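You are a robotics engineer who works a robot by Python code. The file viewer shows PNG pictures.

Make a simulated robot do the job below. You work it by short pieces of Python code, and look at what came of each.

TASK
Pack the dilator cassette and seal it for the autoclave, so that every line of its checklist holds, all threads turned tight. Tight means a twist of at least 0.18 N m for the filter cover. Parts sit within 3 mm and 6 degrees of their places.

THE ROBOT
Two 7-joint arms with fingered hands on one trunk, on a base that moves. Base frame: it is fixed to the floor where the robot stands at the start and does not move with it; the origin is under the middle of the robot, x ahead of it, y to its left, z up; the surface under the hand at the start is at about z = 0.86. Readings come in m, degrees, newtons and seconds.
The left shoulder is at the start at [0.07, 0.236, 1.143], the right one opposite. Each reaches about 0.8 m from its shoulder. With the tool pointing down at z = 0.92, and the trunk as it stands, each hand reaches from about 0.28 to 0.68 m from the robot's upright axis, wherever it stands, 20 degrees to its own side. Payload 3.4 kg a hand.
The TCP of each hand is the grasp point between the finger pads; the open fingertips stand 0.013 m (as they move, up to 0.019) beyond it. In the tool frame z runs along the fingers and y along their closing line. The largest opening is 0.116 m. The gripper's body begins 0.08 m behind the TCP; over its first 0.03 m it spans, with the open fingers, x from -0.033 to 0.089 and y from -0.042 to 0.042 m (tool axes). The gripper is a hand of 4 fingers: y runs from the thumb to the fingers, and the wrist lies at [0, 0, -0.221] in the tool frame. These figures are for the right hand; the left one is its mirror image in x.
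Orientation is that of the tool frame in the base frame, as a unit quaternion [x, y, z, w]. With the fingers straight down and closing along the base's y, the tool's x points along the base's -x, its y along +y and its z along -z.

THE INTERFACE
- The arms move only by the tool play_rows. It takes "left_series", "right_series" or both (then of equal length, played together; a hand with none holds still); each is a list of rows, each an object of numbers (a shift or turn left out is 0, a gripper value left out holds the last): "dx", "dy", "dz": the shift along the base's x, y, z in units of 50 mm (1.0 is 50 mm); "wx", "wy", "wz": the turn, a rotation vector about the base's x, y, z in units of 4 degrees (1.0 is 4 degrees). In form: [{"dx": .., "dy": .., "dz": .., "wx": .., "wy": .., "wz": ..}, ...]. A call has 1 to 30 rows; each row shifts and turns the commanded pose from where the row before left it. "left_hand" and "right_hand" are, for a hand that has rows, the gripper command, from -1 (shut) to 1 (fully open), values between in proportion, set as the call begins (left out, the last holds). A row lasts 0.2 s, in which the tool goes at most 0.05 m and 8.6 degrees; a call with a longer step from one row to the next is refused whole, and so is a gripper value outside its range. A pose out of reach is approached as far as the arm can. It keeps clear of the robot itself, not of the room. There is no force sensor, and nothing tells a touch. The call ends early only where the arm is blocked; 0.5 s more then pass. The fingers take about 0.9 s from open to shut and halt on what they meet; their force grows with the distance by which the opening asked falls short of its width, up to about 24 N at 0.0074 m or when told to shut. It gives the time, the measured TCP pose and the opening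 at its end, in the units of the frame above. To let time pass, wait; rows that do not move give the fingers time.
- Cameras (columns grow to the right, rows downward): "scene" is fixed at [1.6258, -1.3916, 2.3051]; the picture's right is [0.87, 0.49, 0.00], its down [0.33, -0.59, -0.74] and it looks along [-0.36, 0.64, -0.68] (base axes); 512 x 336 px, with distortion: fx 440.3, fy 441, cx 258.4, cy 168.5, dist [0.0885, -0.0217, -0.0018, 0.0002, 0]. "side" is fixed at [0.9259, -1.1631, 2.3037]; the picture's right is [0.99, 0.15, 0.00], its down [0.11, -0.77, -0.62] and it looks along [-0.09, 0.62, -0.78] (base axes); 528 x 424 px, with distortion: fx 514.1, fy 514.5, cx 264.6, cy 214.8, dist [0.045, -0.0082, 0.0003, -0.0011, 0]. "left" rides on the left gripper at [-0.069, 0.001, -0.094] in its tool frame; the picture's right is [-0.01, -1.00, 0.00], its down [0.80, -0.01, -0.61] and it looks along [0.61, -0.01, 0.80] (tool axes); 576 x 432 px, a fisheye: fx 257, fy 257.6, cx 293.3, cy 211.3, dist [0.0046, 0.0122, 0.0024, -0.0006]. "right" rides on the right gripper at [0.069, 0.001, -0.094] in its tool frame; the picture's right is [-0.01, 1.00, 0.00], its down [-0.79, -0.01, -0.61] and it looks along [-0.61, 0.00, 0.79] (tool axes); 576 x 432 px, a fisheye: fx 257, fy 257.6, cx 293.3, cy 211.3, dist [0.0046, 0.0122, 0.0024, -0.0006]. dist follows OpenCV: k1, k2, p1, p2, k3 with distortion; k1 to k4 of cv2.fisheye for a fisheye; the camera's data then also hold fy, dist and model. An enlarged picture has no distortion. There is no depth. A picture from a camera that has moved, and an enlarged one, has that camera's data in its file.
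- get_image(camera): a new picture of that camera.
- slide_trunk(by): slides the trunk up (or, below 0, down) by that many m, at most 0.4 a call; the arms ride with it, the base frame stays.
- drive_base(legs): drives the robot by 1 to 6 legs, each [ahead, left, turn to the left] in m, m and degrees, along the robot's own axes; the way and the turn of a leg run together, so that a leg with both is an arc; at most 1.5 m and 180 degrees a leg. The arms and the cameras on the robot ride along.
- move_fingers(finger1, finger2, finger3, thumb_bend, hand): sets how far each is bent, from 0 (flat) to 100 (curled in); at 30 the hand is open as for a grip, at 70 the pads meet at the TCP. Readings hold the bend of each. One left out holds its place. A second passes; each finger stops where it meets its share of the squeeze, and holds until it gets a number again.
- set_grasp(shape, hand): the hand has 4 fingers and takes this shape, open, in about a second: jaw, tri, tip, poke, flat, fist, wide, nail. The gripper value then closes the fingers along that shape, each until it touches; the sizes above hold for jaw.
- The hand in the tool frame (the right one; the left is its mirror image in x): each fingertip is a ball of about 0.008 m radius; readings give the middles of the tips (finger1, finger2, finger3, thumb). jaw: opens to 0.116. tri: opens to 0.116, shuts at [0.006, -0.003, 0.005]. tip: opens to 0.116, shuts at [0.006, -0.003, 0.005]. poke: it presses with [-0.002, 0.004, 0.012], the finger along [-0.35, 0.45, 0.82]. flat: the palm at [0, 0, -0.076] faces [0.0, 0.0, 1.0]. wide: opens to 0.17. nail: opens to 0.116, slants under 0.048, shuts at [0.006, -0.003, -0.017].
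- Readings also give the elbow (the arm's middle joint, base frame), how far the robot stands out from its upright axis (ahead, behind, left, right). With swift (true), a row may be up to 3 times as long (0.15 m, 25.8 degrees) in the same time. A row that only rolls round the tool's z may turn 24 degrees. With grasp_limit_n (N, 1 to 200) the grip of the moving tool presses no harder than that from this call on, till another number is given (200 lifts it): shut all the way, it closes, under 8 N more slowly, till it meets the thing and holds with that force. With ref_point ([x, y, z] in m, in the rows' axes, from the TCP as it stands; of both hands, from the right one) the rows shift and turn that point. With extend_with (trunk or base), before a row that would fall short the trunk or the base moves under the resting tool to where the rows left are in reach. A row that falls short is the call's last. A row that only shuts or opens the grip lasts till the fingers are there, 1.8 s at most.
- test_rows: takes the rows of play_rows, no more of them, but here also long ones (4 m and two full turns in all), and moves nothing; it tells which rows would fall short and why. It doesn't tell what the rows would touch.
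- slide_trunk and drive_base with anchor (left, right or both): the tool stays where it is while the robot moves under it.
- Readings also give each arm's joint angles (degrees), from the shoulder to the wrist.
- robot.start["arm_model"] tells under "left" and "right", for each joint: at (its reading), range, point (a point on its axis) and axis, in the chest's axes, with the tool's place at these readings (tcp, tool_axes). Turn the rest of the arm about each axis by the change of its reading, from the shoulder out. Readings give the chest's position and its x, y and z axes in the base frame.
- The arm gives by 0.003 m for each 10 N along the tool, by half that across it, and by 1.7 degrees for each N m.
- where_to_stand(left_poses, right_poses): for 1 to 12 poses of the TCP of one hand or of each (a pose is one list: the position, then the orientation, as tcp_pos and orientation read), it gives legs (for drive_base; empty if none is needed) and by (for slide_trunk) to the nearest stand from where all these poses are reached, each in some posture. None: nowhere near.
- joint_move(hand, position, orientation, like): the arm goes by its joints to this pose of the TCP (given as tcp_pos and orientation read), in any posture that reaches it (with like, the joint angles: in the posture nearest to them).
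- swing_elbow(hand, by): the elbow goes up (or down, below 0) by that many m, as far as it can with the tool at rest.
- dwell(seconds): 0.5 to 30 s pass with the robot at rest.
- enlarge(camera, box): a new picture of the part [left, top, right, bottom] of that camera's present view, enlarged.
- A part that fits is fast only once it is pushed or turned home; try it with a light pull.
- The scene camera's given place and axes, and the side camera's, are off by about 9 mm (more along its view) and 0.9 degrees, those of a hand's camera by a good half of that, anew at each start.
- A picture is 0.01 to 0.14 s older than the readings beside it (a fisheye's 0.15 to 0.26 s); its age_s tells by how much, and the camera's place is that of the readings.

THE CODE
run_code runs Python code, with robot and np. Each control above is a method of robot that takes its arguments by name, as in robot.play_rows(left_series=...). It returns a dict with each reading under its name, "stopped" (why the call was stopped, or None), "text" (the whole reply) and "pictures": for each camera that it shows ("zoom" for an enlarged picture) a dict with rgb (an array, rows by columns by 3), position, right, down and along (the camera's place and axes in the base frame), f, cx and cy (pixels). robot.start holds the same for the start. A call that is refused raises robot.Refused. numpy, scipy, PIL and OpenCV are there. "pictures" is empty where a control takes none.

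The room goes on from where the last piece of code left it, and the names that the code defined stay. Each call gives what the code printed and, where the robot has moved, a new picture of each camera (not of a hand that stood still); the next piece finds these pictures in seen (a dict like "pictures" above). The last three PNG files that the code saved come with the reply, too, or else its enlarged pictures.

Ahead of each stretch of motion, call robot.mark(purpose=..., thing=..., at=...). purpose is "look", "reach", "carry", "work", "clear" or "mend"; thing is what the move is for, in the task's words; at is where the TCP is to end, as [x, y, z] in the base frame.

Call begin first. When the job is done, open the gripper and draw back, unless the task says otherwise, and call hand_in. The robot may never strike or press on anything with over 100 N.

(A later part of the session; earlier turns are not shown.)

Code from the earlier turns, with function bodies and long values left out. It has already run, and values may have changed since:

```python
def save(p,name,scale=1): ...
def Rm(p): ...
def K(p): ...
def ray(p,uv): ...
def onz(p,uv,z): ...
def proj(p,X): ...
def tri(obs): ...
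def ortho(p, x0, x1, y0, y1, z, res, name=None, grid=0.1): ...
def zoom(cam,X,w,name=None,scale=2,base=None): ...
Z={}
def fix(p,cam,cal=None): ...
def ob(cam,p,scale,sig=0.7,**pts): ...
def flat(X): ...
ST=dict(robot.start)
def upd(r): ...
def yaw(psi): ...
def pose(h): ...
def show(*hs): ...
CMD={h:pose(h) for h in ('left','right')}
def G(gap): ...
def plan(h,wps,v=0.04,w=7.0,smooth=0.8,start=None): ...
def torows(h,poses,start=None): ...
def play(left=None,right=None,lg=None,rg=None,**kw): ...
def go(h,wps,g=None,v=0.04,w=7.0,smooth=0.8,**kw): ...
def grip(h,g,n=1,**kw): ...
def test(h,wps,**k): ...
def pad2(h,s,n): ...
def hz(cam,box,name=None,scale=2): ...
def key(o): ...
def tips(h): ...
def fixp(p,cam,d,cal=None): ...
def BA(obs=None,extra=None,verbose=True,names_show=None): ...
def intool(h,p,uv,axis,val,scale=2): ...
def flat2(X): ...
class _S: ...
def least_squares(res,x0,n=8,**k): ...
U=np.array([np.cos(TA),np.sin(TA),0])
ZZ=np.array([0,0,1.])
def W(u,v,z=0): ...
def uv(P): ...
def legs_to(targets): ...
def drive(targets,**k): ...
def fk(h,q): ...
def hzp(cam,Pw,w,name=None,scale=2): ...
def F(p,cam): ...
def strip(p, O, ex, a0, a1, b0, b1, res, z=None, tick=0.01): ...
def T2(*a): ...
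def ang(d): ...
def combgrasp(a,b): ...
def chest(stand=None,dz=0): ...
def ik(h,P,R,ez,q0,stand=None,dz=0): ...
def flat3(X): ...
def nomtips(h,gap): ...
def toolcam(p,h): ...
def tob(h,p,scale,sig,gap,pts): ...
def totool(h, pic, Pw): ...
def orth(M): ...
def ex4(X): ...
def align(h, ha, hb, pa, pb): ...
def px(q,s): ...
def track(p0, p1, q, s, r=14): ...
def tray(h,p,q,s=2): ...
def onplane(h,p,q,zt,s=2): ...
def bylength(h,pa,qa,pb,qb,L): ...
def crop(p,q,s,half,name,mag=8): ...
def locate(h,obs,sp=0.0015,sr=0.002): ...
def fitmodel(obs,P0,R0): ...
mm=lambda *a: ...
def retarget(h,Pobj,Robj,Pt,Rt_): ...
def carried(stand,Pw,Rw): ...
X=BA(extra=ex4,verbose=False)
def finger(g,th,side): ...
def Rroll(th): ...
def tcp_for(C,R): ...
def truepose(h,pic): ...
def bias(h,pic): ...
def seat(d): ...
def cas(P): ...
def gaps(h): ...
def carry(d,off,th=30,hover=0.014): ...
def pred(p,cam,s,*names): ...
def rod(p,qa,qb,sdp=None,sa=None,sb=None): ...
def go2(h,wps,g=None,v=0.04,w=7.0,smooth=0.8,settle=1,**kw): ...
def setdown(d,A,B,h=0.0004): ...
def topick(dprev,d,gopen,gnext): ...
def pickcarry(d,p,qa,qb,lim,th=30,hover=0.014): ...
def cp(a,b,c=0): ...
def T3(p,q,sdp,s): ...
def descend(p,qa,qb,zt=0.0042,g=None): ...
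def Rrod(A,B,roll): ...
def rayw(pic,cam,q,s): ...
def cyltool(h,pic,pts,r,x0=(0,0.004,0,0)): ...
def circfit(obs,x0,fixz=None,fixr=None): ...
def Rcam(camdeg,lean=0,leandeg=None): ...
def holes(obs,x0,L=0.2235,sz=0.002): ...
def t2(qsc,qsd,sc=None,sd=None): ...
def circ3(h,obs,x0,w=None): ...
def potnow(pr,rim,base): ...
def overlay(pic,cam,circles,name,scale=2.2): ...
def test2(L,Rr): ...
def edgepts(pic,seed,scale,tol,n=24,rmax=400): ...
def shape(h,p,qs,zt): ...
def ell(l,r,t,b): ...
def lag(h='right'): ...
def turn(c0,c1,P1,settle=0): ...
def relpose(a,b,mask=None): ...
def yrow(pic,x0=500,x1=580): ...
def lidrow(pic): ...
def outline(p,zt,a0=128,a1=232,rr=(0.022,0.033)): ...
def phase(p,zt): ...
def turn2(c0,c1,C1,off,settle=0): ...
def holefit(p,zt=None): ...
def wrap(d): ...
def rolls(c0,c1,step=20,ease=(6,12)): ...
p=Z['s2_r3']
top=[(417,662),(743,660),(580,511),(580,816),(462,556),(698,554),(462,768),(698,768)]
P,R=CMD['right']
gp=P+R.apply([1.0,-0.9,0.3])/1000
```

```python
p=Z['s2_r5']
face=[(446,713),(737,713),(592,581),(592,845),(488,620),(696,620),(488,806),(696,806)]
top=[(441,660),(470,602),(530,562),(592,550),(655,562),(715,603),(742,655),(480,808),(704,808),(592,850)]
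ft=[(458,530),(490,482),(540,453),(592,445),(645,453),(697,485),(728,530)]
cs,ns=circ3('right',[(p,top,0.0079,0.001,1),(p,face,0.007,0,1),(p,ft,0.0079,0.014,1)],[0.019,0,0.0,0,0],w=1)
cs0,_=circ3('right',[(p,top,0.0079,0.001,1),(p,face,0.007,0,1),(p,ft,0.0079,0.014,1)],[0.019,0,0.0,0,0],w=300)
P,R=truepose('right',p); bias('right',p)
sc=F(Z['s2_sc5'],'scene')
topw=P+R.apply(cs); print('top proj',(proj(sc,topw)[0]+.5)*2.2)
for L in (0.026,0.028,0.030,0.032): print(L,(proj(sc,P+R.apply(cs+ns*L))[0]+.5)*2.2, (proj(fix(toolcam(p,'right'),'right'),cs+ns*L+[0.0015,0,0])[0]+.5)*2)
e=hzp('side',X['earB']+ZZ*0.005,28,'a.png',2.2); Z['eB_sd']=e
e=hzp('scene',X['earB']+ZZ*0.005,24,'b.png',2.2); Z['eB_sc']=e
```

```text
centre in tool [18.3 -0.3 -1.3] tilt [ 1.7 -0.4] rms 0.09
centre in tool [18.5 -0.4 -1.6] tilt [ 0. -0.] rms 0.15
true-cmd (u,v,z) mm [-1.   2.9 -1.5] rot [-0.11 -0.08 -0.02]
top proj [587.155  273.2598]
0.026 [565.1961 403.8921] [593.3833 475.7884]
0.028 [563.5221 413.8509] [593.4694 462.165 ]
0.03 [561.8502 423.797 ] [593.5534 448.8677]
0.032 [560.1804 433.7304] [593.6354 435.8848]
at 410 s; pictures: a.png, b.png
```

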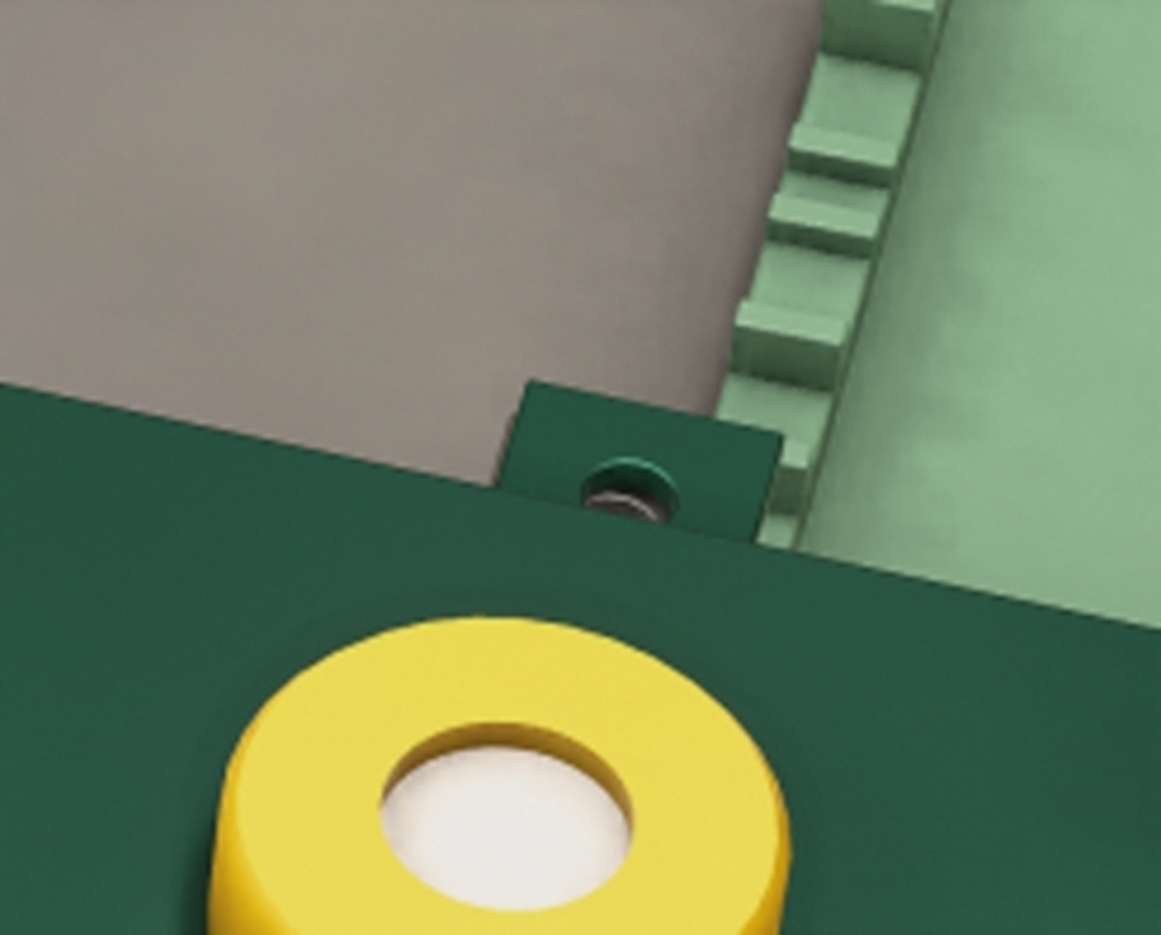

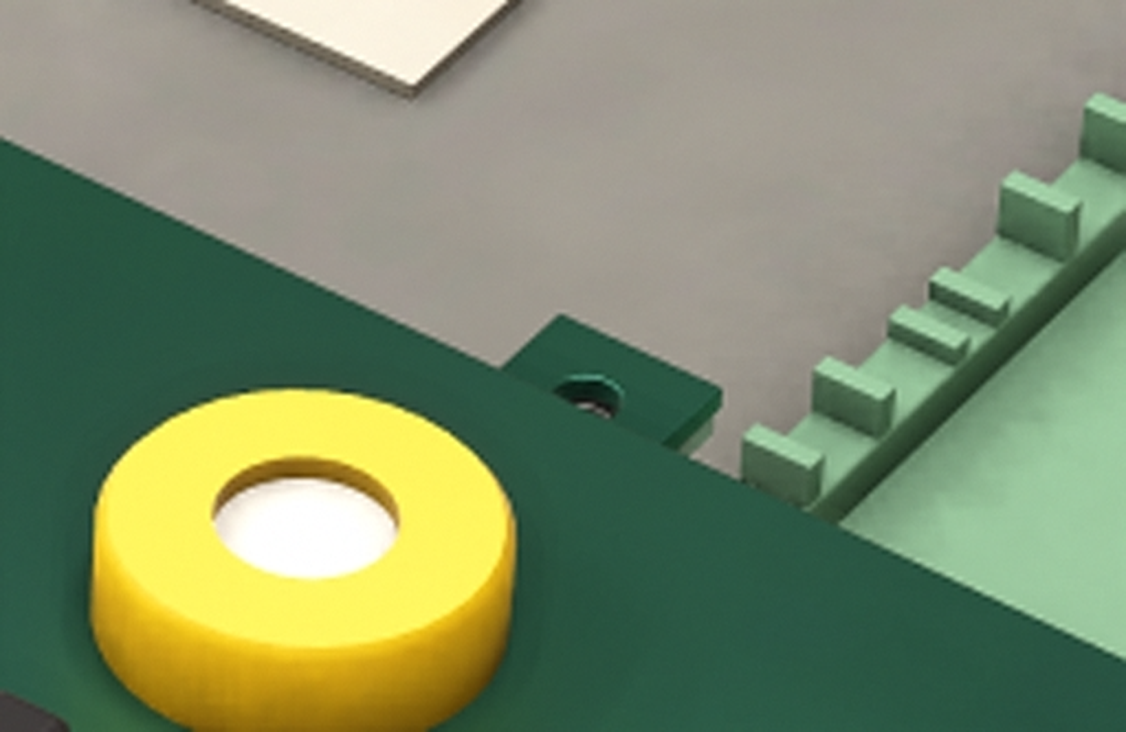

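```python
print(uv(onz(F(Z['eB_sd'],'side'),px((629,492),2.2),0.912)),uv(onz(F(Z['eB_sc'],'scene'),px((588,398),2.2),0.912)))
tip=np.array([0.0192,-0.0005,0.0286]); BI=W(-0.0006,0.003,-0.0015)
tgt=X['earB']+U*0.0004; tgt[2]=0.917
Rb=Rcam(270); hov=tgt-Rb.apply(tip)-BI; print(uv(hov))
P,R=CMD['right']
wps=[(P+ZZ*0.008-U*0.03,Rcam(192)),(hov+ZZ*0.018,Rcam(266)),(hov,Rb,0.008)]
test('right',wps,w=8)
go2('right',wps,w=8,settle=2); show('right')
Z['sB_r']=hz('right',[240,80,340,180],'a.png'); bias('right',Z['sB_r'])
Z['sB_sd']=hzp('side',X['earB']+ZZ*0.015,30,'b.png',2.2)
Z['sB_sc']=hzp('scene',X['earB']+ZZ*0.015,26,'c.png',2.2)
```

```text
[0.9419 0.3067 0.912 ] [0.9416 0.3065 0.912 ]
[0.9408 0.3223 0.9471]
every row is in reach
right fingertips at the last pose, as now bent (base frame): [[0.96, 0.177, 0.94], [0.972, 0.213, 0.941], [0.984, 0.212, 0.941], [0.987, 0.173, 0.94]]
  right at [0.9759 0.1938 0.9454] err mm [ 0.   2.2 -1.7] deg [ 0.08 -0.09 -0.23] gap 0.0066
right [0.9759 0.1938 0.9454] ypr [81.97 -0.09 -0.08] gap 0.0066 q [94.6, 49.3, -91.1, 99.2, -86.7, 91.8, -142.7] elbow [1.2567, 0.3161, 1.1582]
base [1.3615, -0.1753, 159.6] chest [1.3577, -0.1735, 1.1417] t 413.5
true-cmd (u,v,z) mm [ 0.   3.8 -0.4] rot [-0.   -0.14 -0.19]
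at 414 s; pictures: scene, right, side, a.png, b.png, c.png
```

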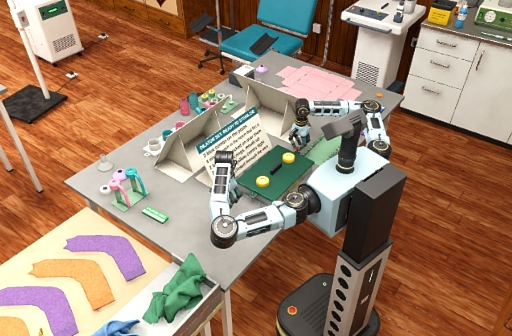

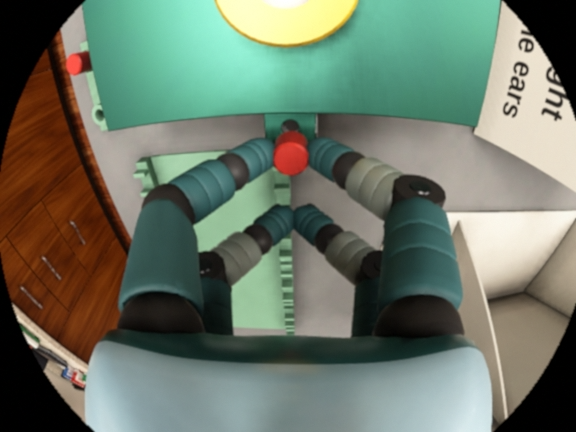

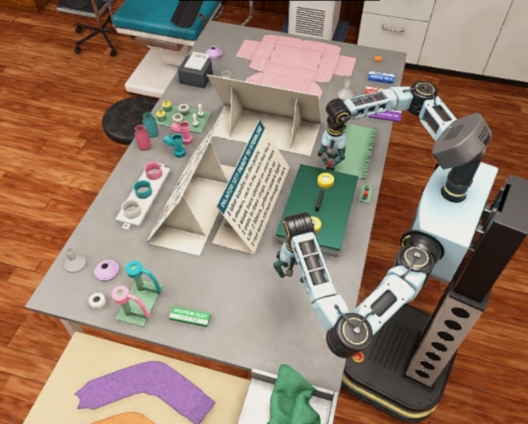

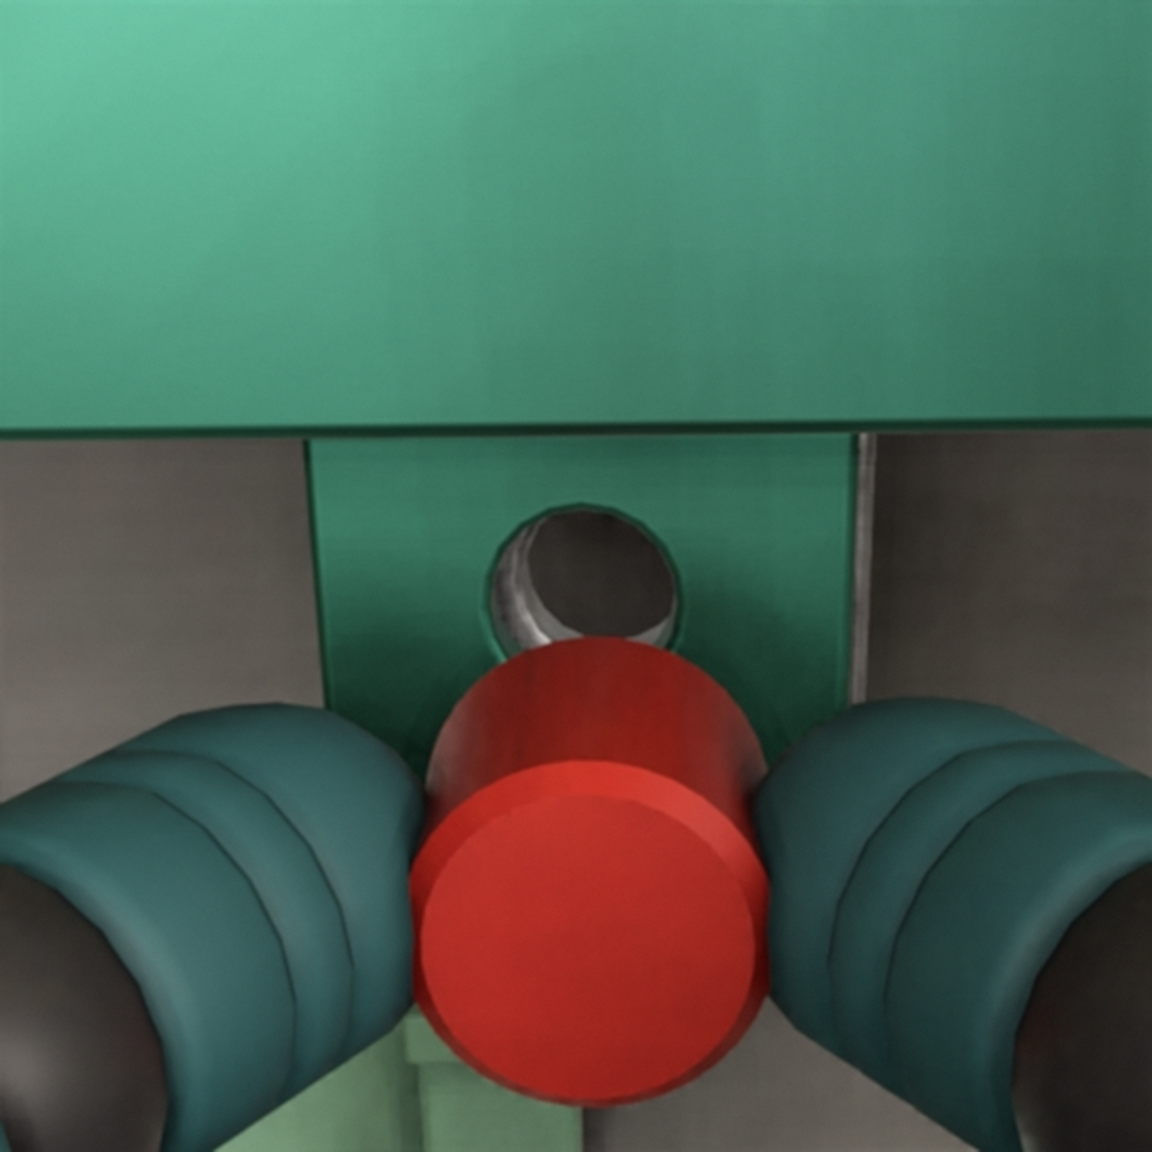

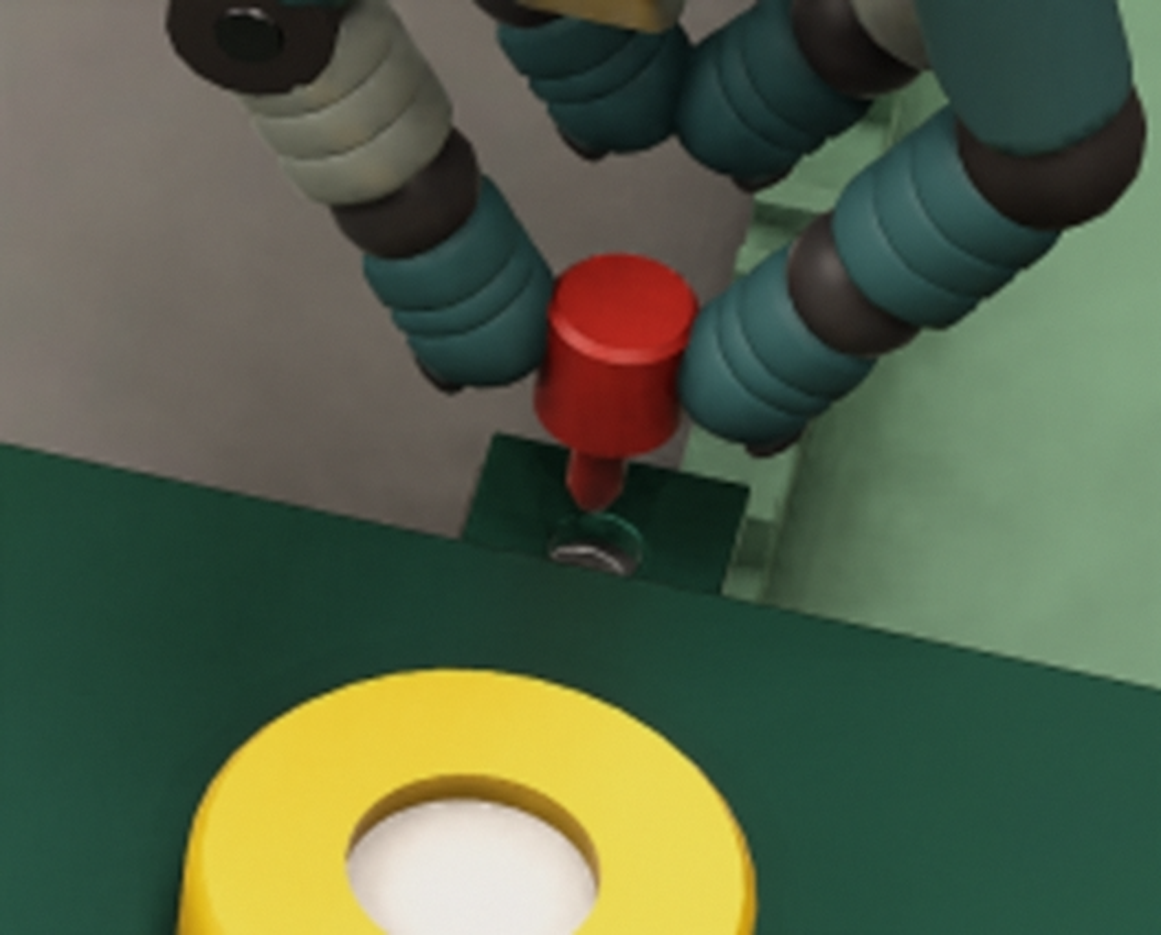

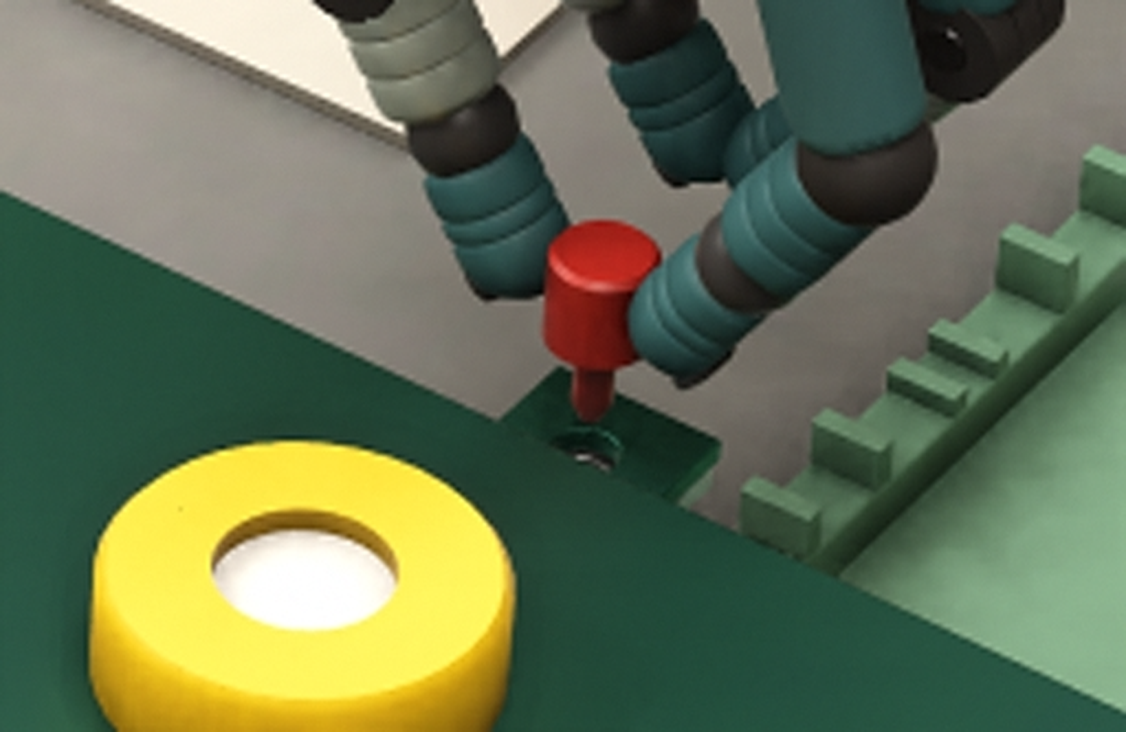

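```python
p=Z['sB_r']
tp=t2((591,418),(594,507),Z['sB_sc'],Z['sB_sd']); hd=t2((603,250),(625,301),Z['sB_sc'],Z['sB_sd']); hl=t2((587,449),(596,546),Z['sB_sc'],Z['sB_sd'])
face=[(422,945),(755,945),(589,795),(589,1101),(470,838),(708,838),(470,1053),(708,1053)]
top=[(411,885),(445,818),(515,773),(590,760),(665,773),(735,818),(769,885),(465,1055),(715,1055),(589,1107)]
ft=[(430,750),(465,688),(530,647),(597,636),(665,647),(728,688),(765,755)]
cs,ns=circ3('right',[(p,top,0.0079,0.001,1),(p,face,0.007,0,1),(p,ft,0.0079,0.014,1)],[0.019,0,0.0,0,0],w=1)
P,R=truepose('right',p); zt=R.inv().apply(W(0.941,0.306,0.912)-P)[2]
h=[(483,600),(686,595),(582,502),(512,530),(655,527),(500,660),(672,648)]
for z in (zt-0.001,zt,zt+0.001): shape('right',p,h,round(z,4))
print('tip',((cs+ns*0.03)*1000).round(1))
```

```text
[0.9412 0.3076 0.9168] [-0.4  0.6  0.2 -0.5]
[0.9412 0.3075 0.9477] [ 0.2 -0.3 -0.1  0.2]
[0.9422 0.3055 0.913 ] [-0.1  0.2  0.1 -0.2]
centre in tool [18.4 -0.6 -1.4] tilt [2.1 0.7] rms 0.11
z 0.0337 centre [20.8 -1.3] dia 10.5 max 0.11
z 0.0347 centre [20.5 -1.3] dia 10.5 max 0.11
z 0.0357 centre [20.1 -1.3] dia 10.6 max 0.11
tip [19.5 -0.2 28.5]
at 414 s; pictures: none, as the robot has not moved
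```

```python
P,R=CMD['right']; HB=P.copy()
p1=P+R.apply([0.001,-0.0003,0])
robot.mark(purpose='work',thing='red seal',at=list(p1-ZZ*0.024))
go2('right',[(p1-ZZ*0.003,None,0.003),(p1-ZZ*0.022,None,0.005)],smooth=0.4,settle=1)
print(np.array(ST['right_fingertips'])*1000)
Z['sB_r2']=hz('right',[240,80,340,180],'a.png'); bias('right',Z['sB_r2'])
Z['sB_sd2']=hzp('side',X['earB']+ZZ*0.015,30,'b.png',2.2)
Z['sB_sc2']=hzp('scene',X['earB']+ZZ*0.015,26,'c.png',2.2)
```

```text
right at [0.9762 0.1924 0.927 ] err mm [0.2 1.8 1.9] deg [-0.15  0.17 -0.23] gap 0.0064
[[ 19.5  10.6   3.8]
 [-18.6   5.7   4.7]
 [-18.9  -6.1   3.7]
 [ 19.5 -12.4   3.9]]
true-cmd (u,v,z) mm [-0.2  2.   1.8] rot [-0.19 -0.   -0.12]
at 416 s; pictures: scene, right, side, a.png, b.png, c.png
```

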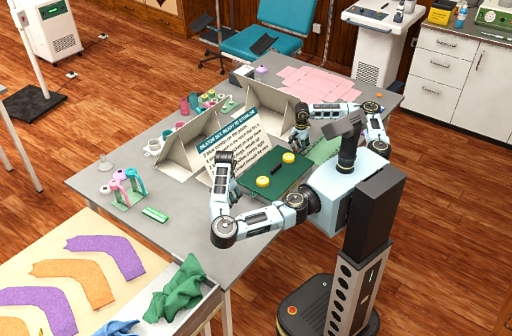

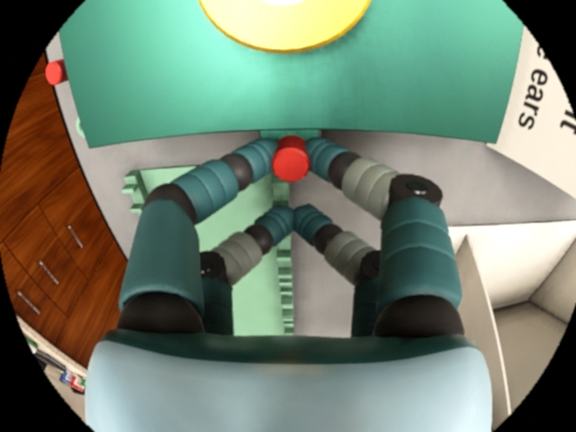

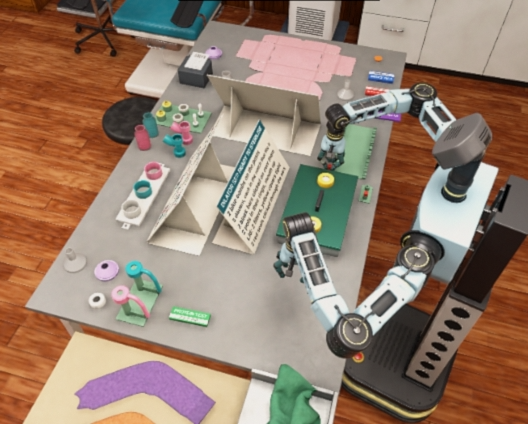

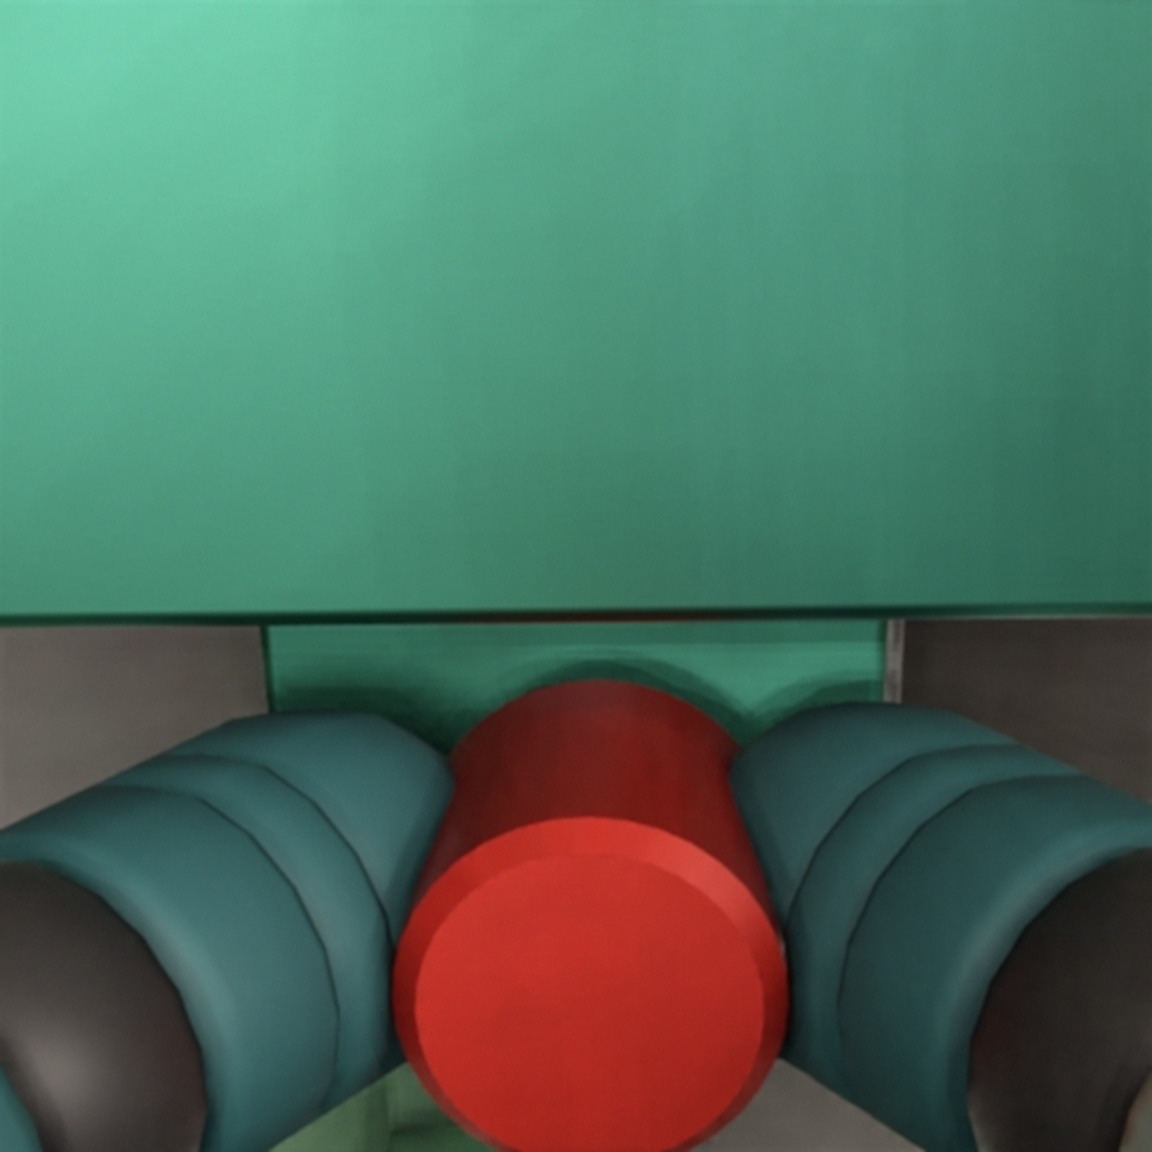

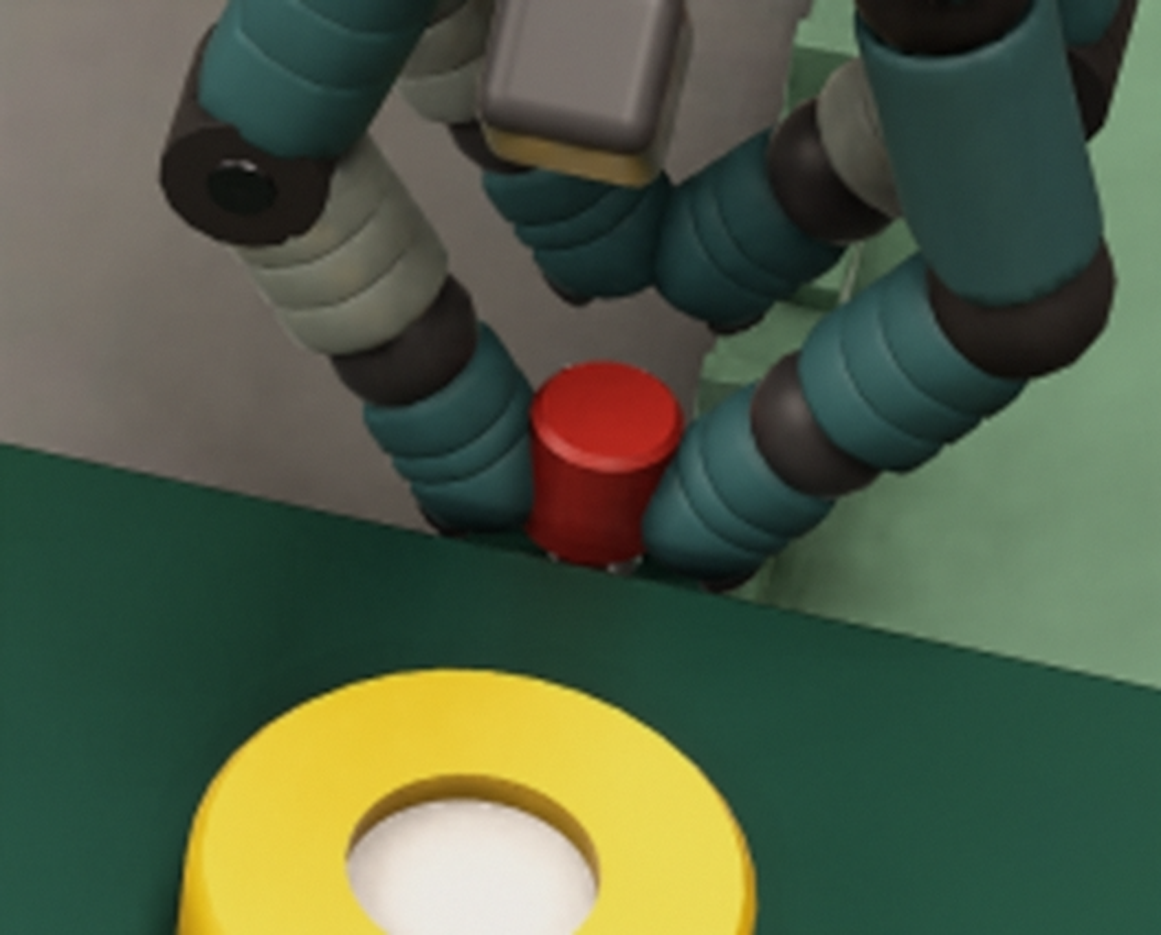

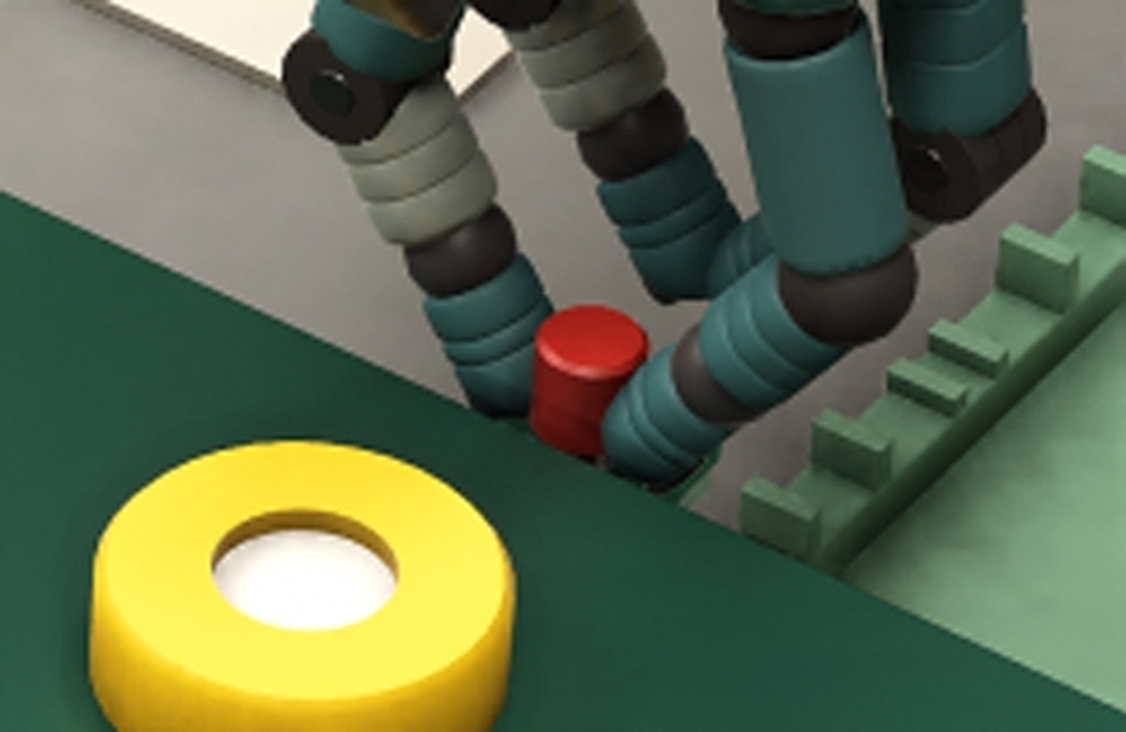

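```python
hd=t2((591,335),(607,408),Z['sB_sc2'],Z['sB_sd2'])
P,R=CMD['right']
play(right=[(P+ZZ*0.001,R),(P+ZZ*0.002,R)],rg=G(0.024))
up=P.copy(); up[2]=hd[2]+0.0125+0.0025+0.0008; print(up[2]-P[2])
go2('right',[(up,None,0.008)],smooth=0.4,settle=1)
Z['sB_r3']=hz('right',[240,80,340,180],'a.png'); bias('right',Z['sB_r3'])
Z['sB_sd3']=hzp('side',X['earB']+ZZ*0.015,30,'b.png',2.2)
Z['sB_sc3']=hzp('scene',X['earB']+ZZ*0.015,26,'c.png',2.2)
```

```text
[0.9411 0.306  0.9331] [ 0. -0. -0.  0.]
  right at [0.9775 0.1935 0.9244] err mm [ 1.5  2.9 -2.7] deg [-0.01 -0.16 -0.23] gap 0.0258
0.02383647493624319
  right at [0.9761 0.1919 0.9469] err mm [ 0.1  1.3 -2. ] deg [-0.01 -0.16 -0.23] gap 0.0253
true-cmd (u,v,z) mm [ 0.8  2.9 -0.6] rot [ 0.04 -0.05 -0.24]
at 418 s; pictures: scene, right, side, a.png, b.png, c.png
```

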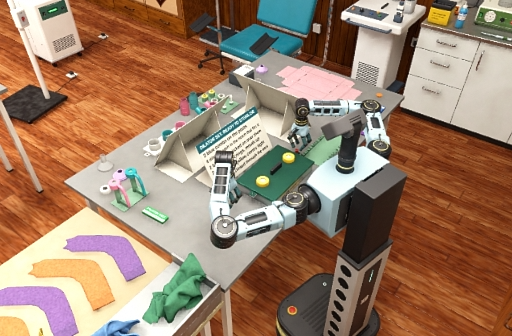

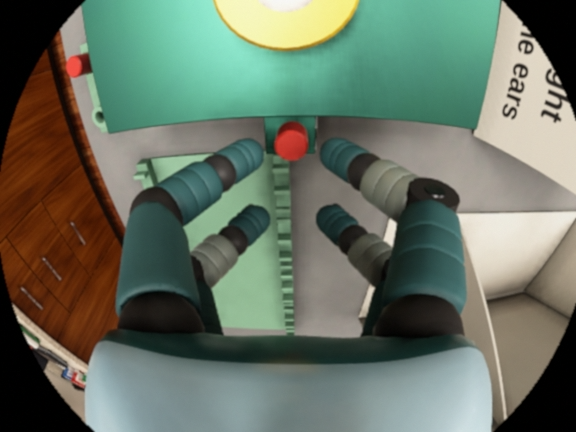

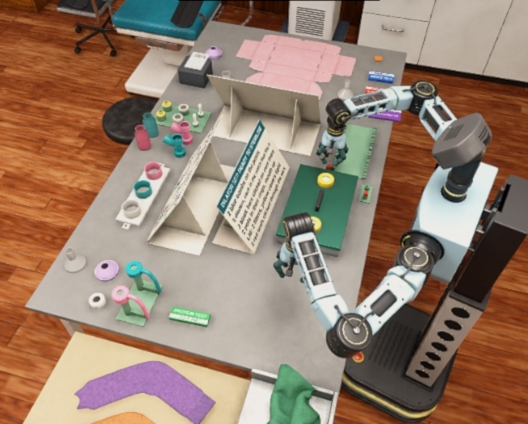

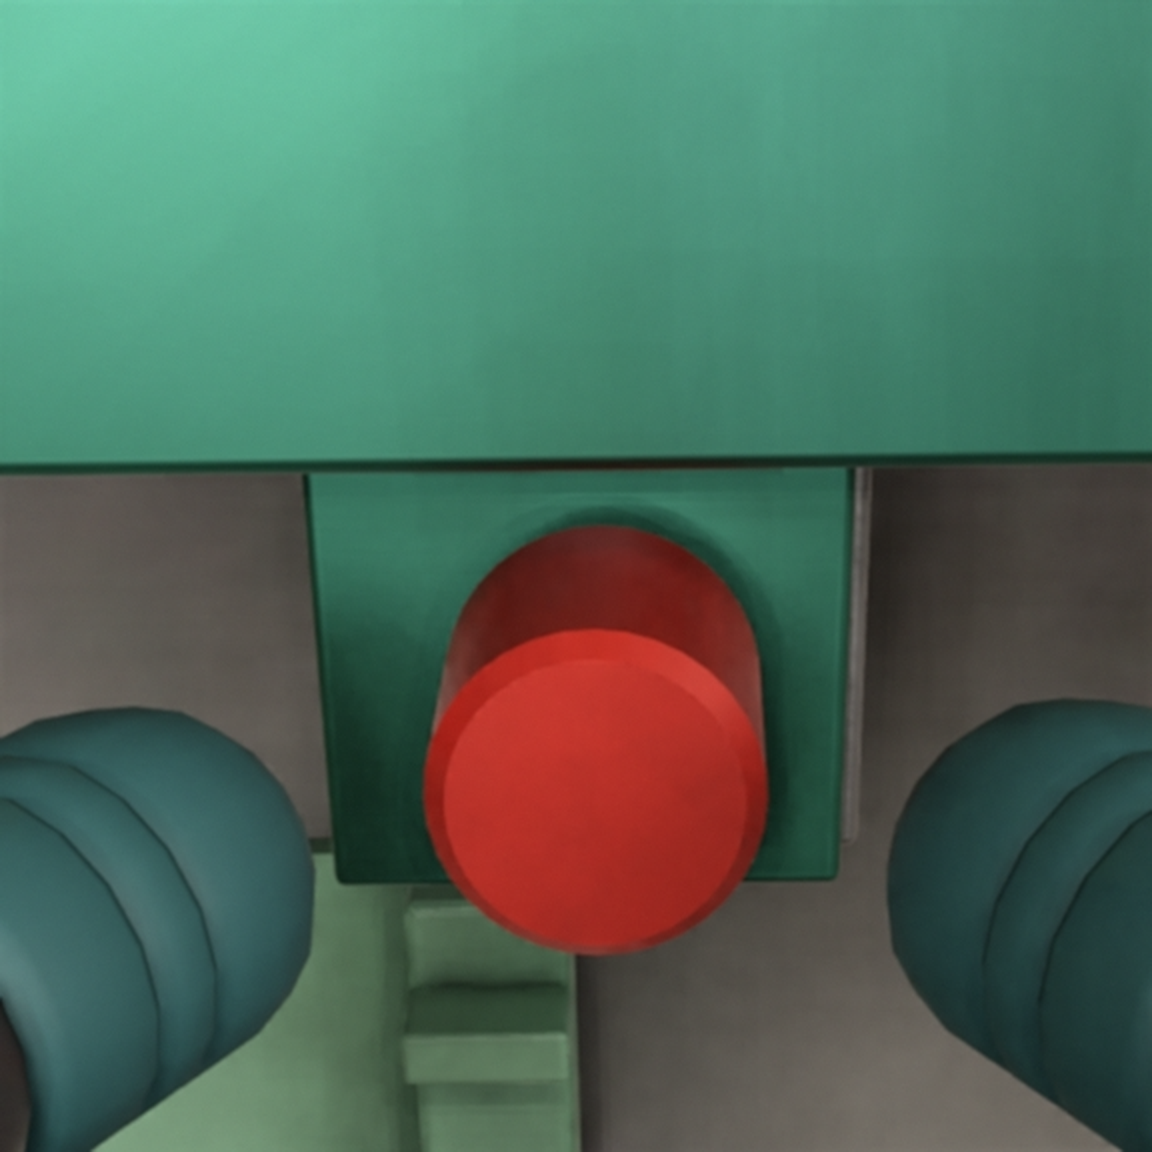

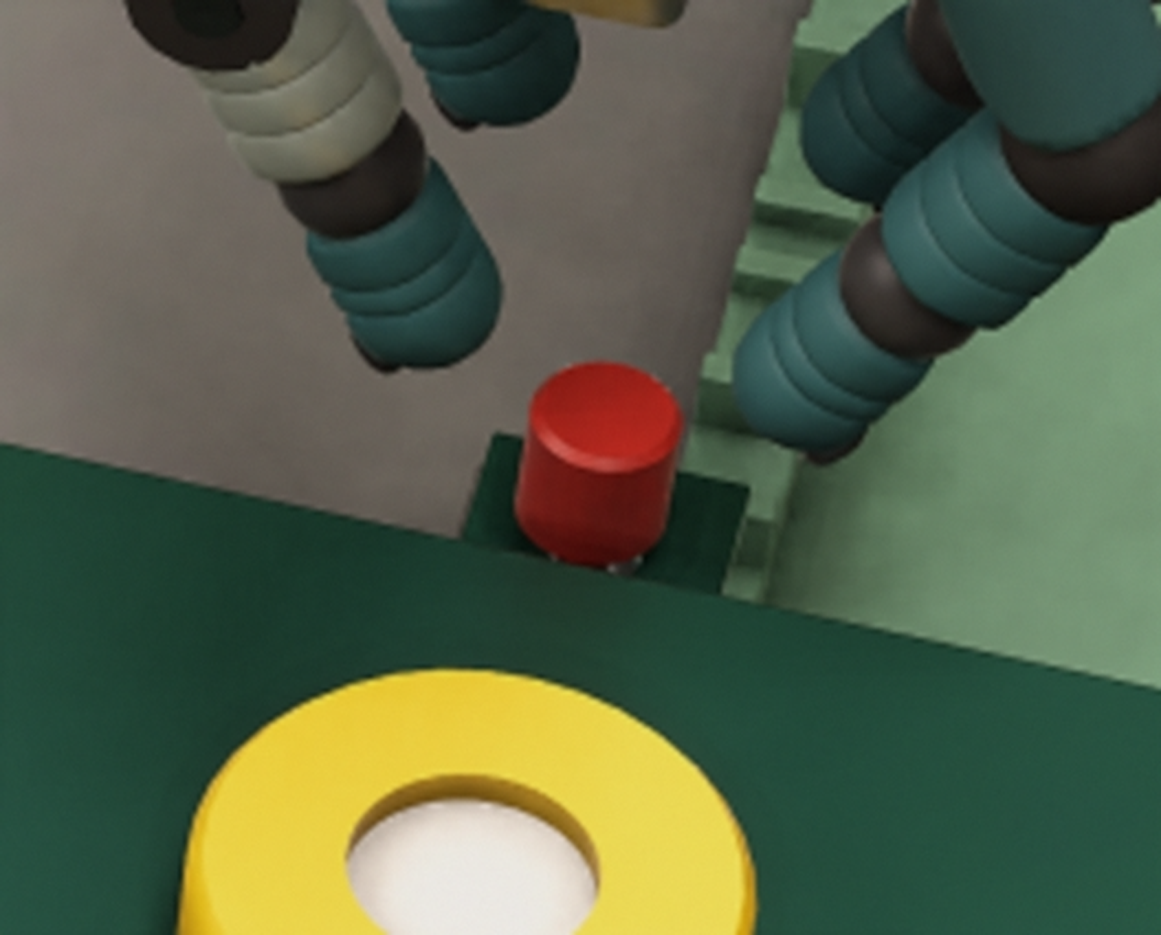

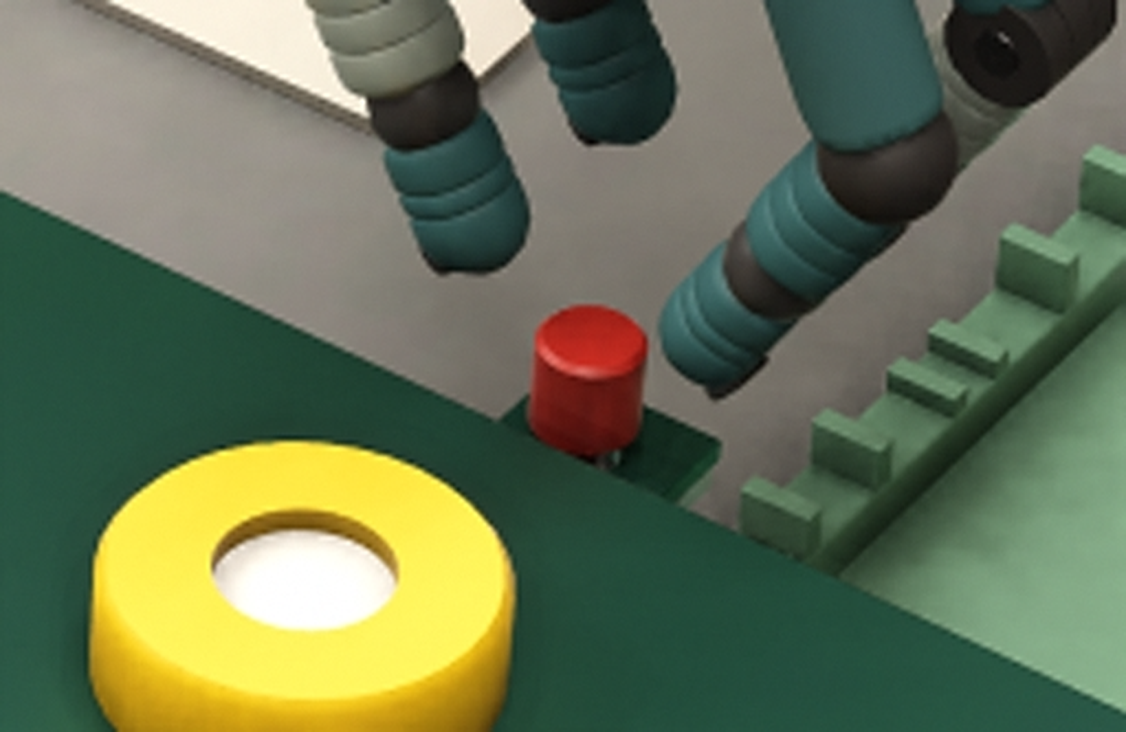

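```python
p=Z['sB_r3']
face=[(444,803),(748,803),(596,659),(596,947),(488,701),(704,701),(488,905),(704,905)]
top=[(424,792),(768,792),(596,629),(596,955),(473,677),(719,677),(473,907),(719,907)]
cs,_=circ3('right',[(p,top,0.0079,0.001,1),(p,face,0.007,0,1)],[0.019,0,0.015,0,0],w=300)
P,R=CMD['right']; p1=P+R.apply([cs[0]-0.0187,cs[1],0]); d0=cs[2]-0.012; print('to contact',d0)
play(right=[(p1,R)],rg=-1,grasp_limit_n=16); print(np.array(ST['right_fingertips'])*1000)
PB=p1-ZZ*d0
go2('right',[(PB-ZZ*0.013,None,0.003)],smooth=0.4,settle=2)
print(np.array(ST['right_fingertips'])*1000)
Z['sB_r4']=hz('right',[240,80,340,180],'a.png'); bias('right',Z['sB_r4'])
Z['sB_sd4']=hzp('side',X['earB']+ZZ*0.015,30,'b.png',2.2)
Z['sB_sc4']=hzp('scene',X['earB']+ZZ*0.015,26,'c.png',2.2)
```

```text
centre in tool [18.5 -0.5 13.1] tilt [ 0. -0.] rms 0.04
to contact 0.00106501141862312
  right at [0.9761 0.1919 0.9468] err mm [-0.4  1.2 -2.1] deg [-0.01 -0.16 -0.23] gap 0.0003
[[ 18.6   6.9   4.8]
 [-18.8   6.2   3.5]
 [-19.1  -5.    5.1]
 [ 18.6  -3.7   4.6]]
  right at [0.9778 0.1918 0.9396] err mm [1.3 1.1 4.7] deg [-0.49  0.03 -0.07] gap 0.0003
[[ 18.5   7.9   5.3]
 [-18.8   6.2   3.5]
 [-19.2  -3.9   4.7]
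 [ 18.7  -2.7   3.2]]
true-cmd (u,v,z) mm [-0.4  2.6  6.3] rot [-0.31  0.08 -0.17]
at 421 s; pictures: scene, right, side, a.png, b.png, c.png
```

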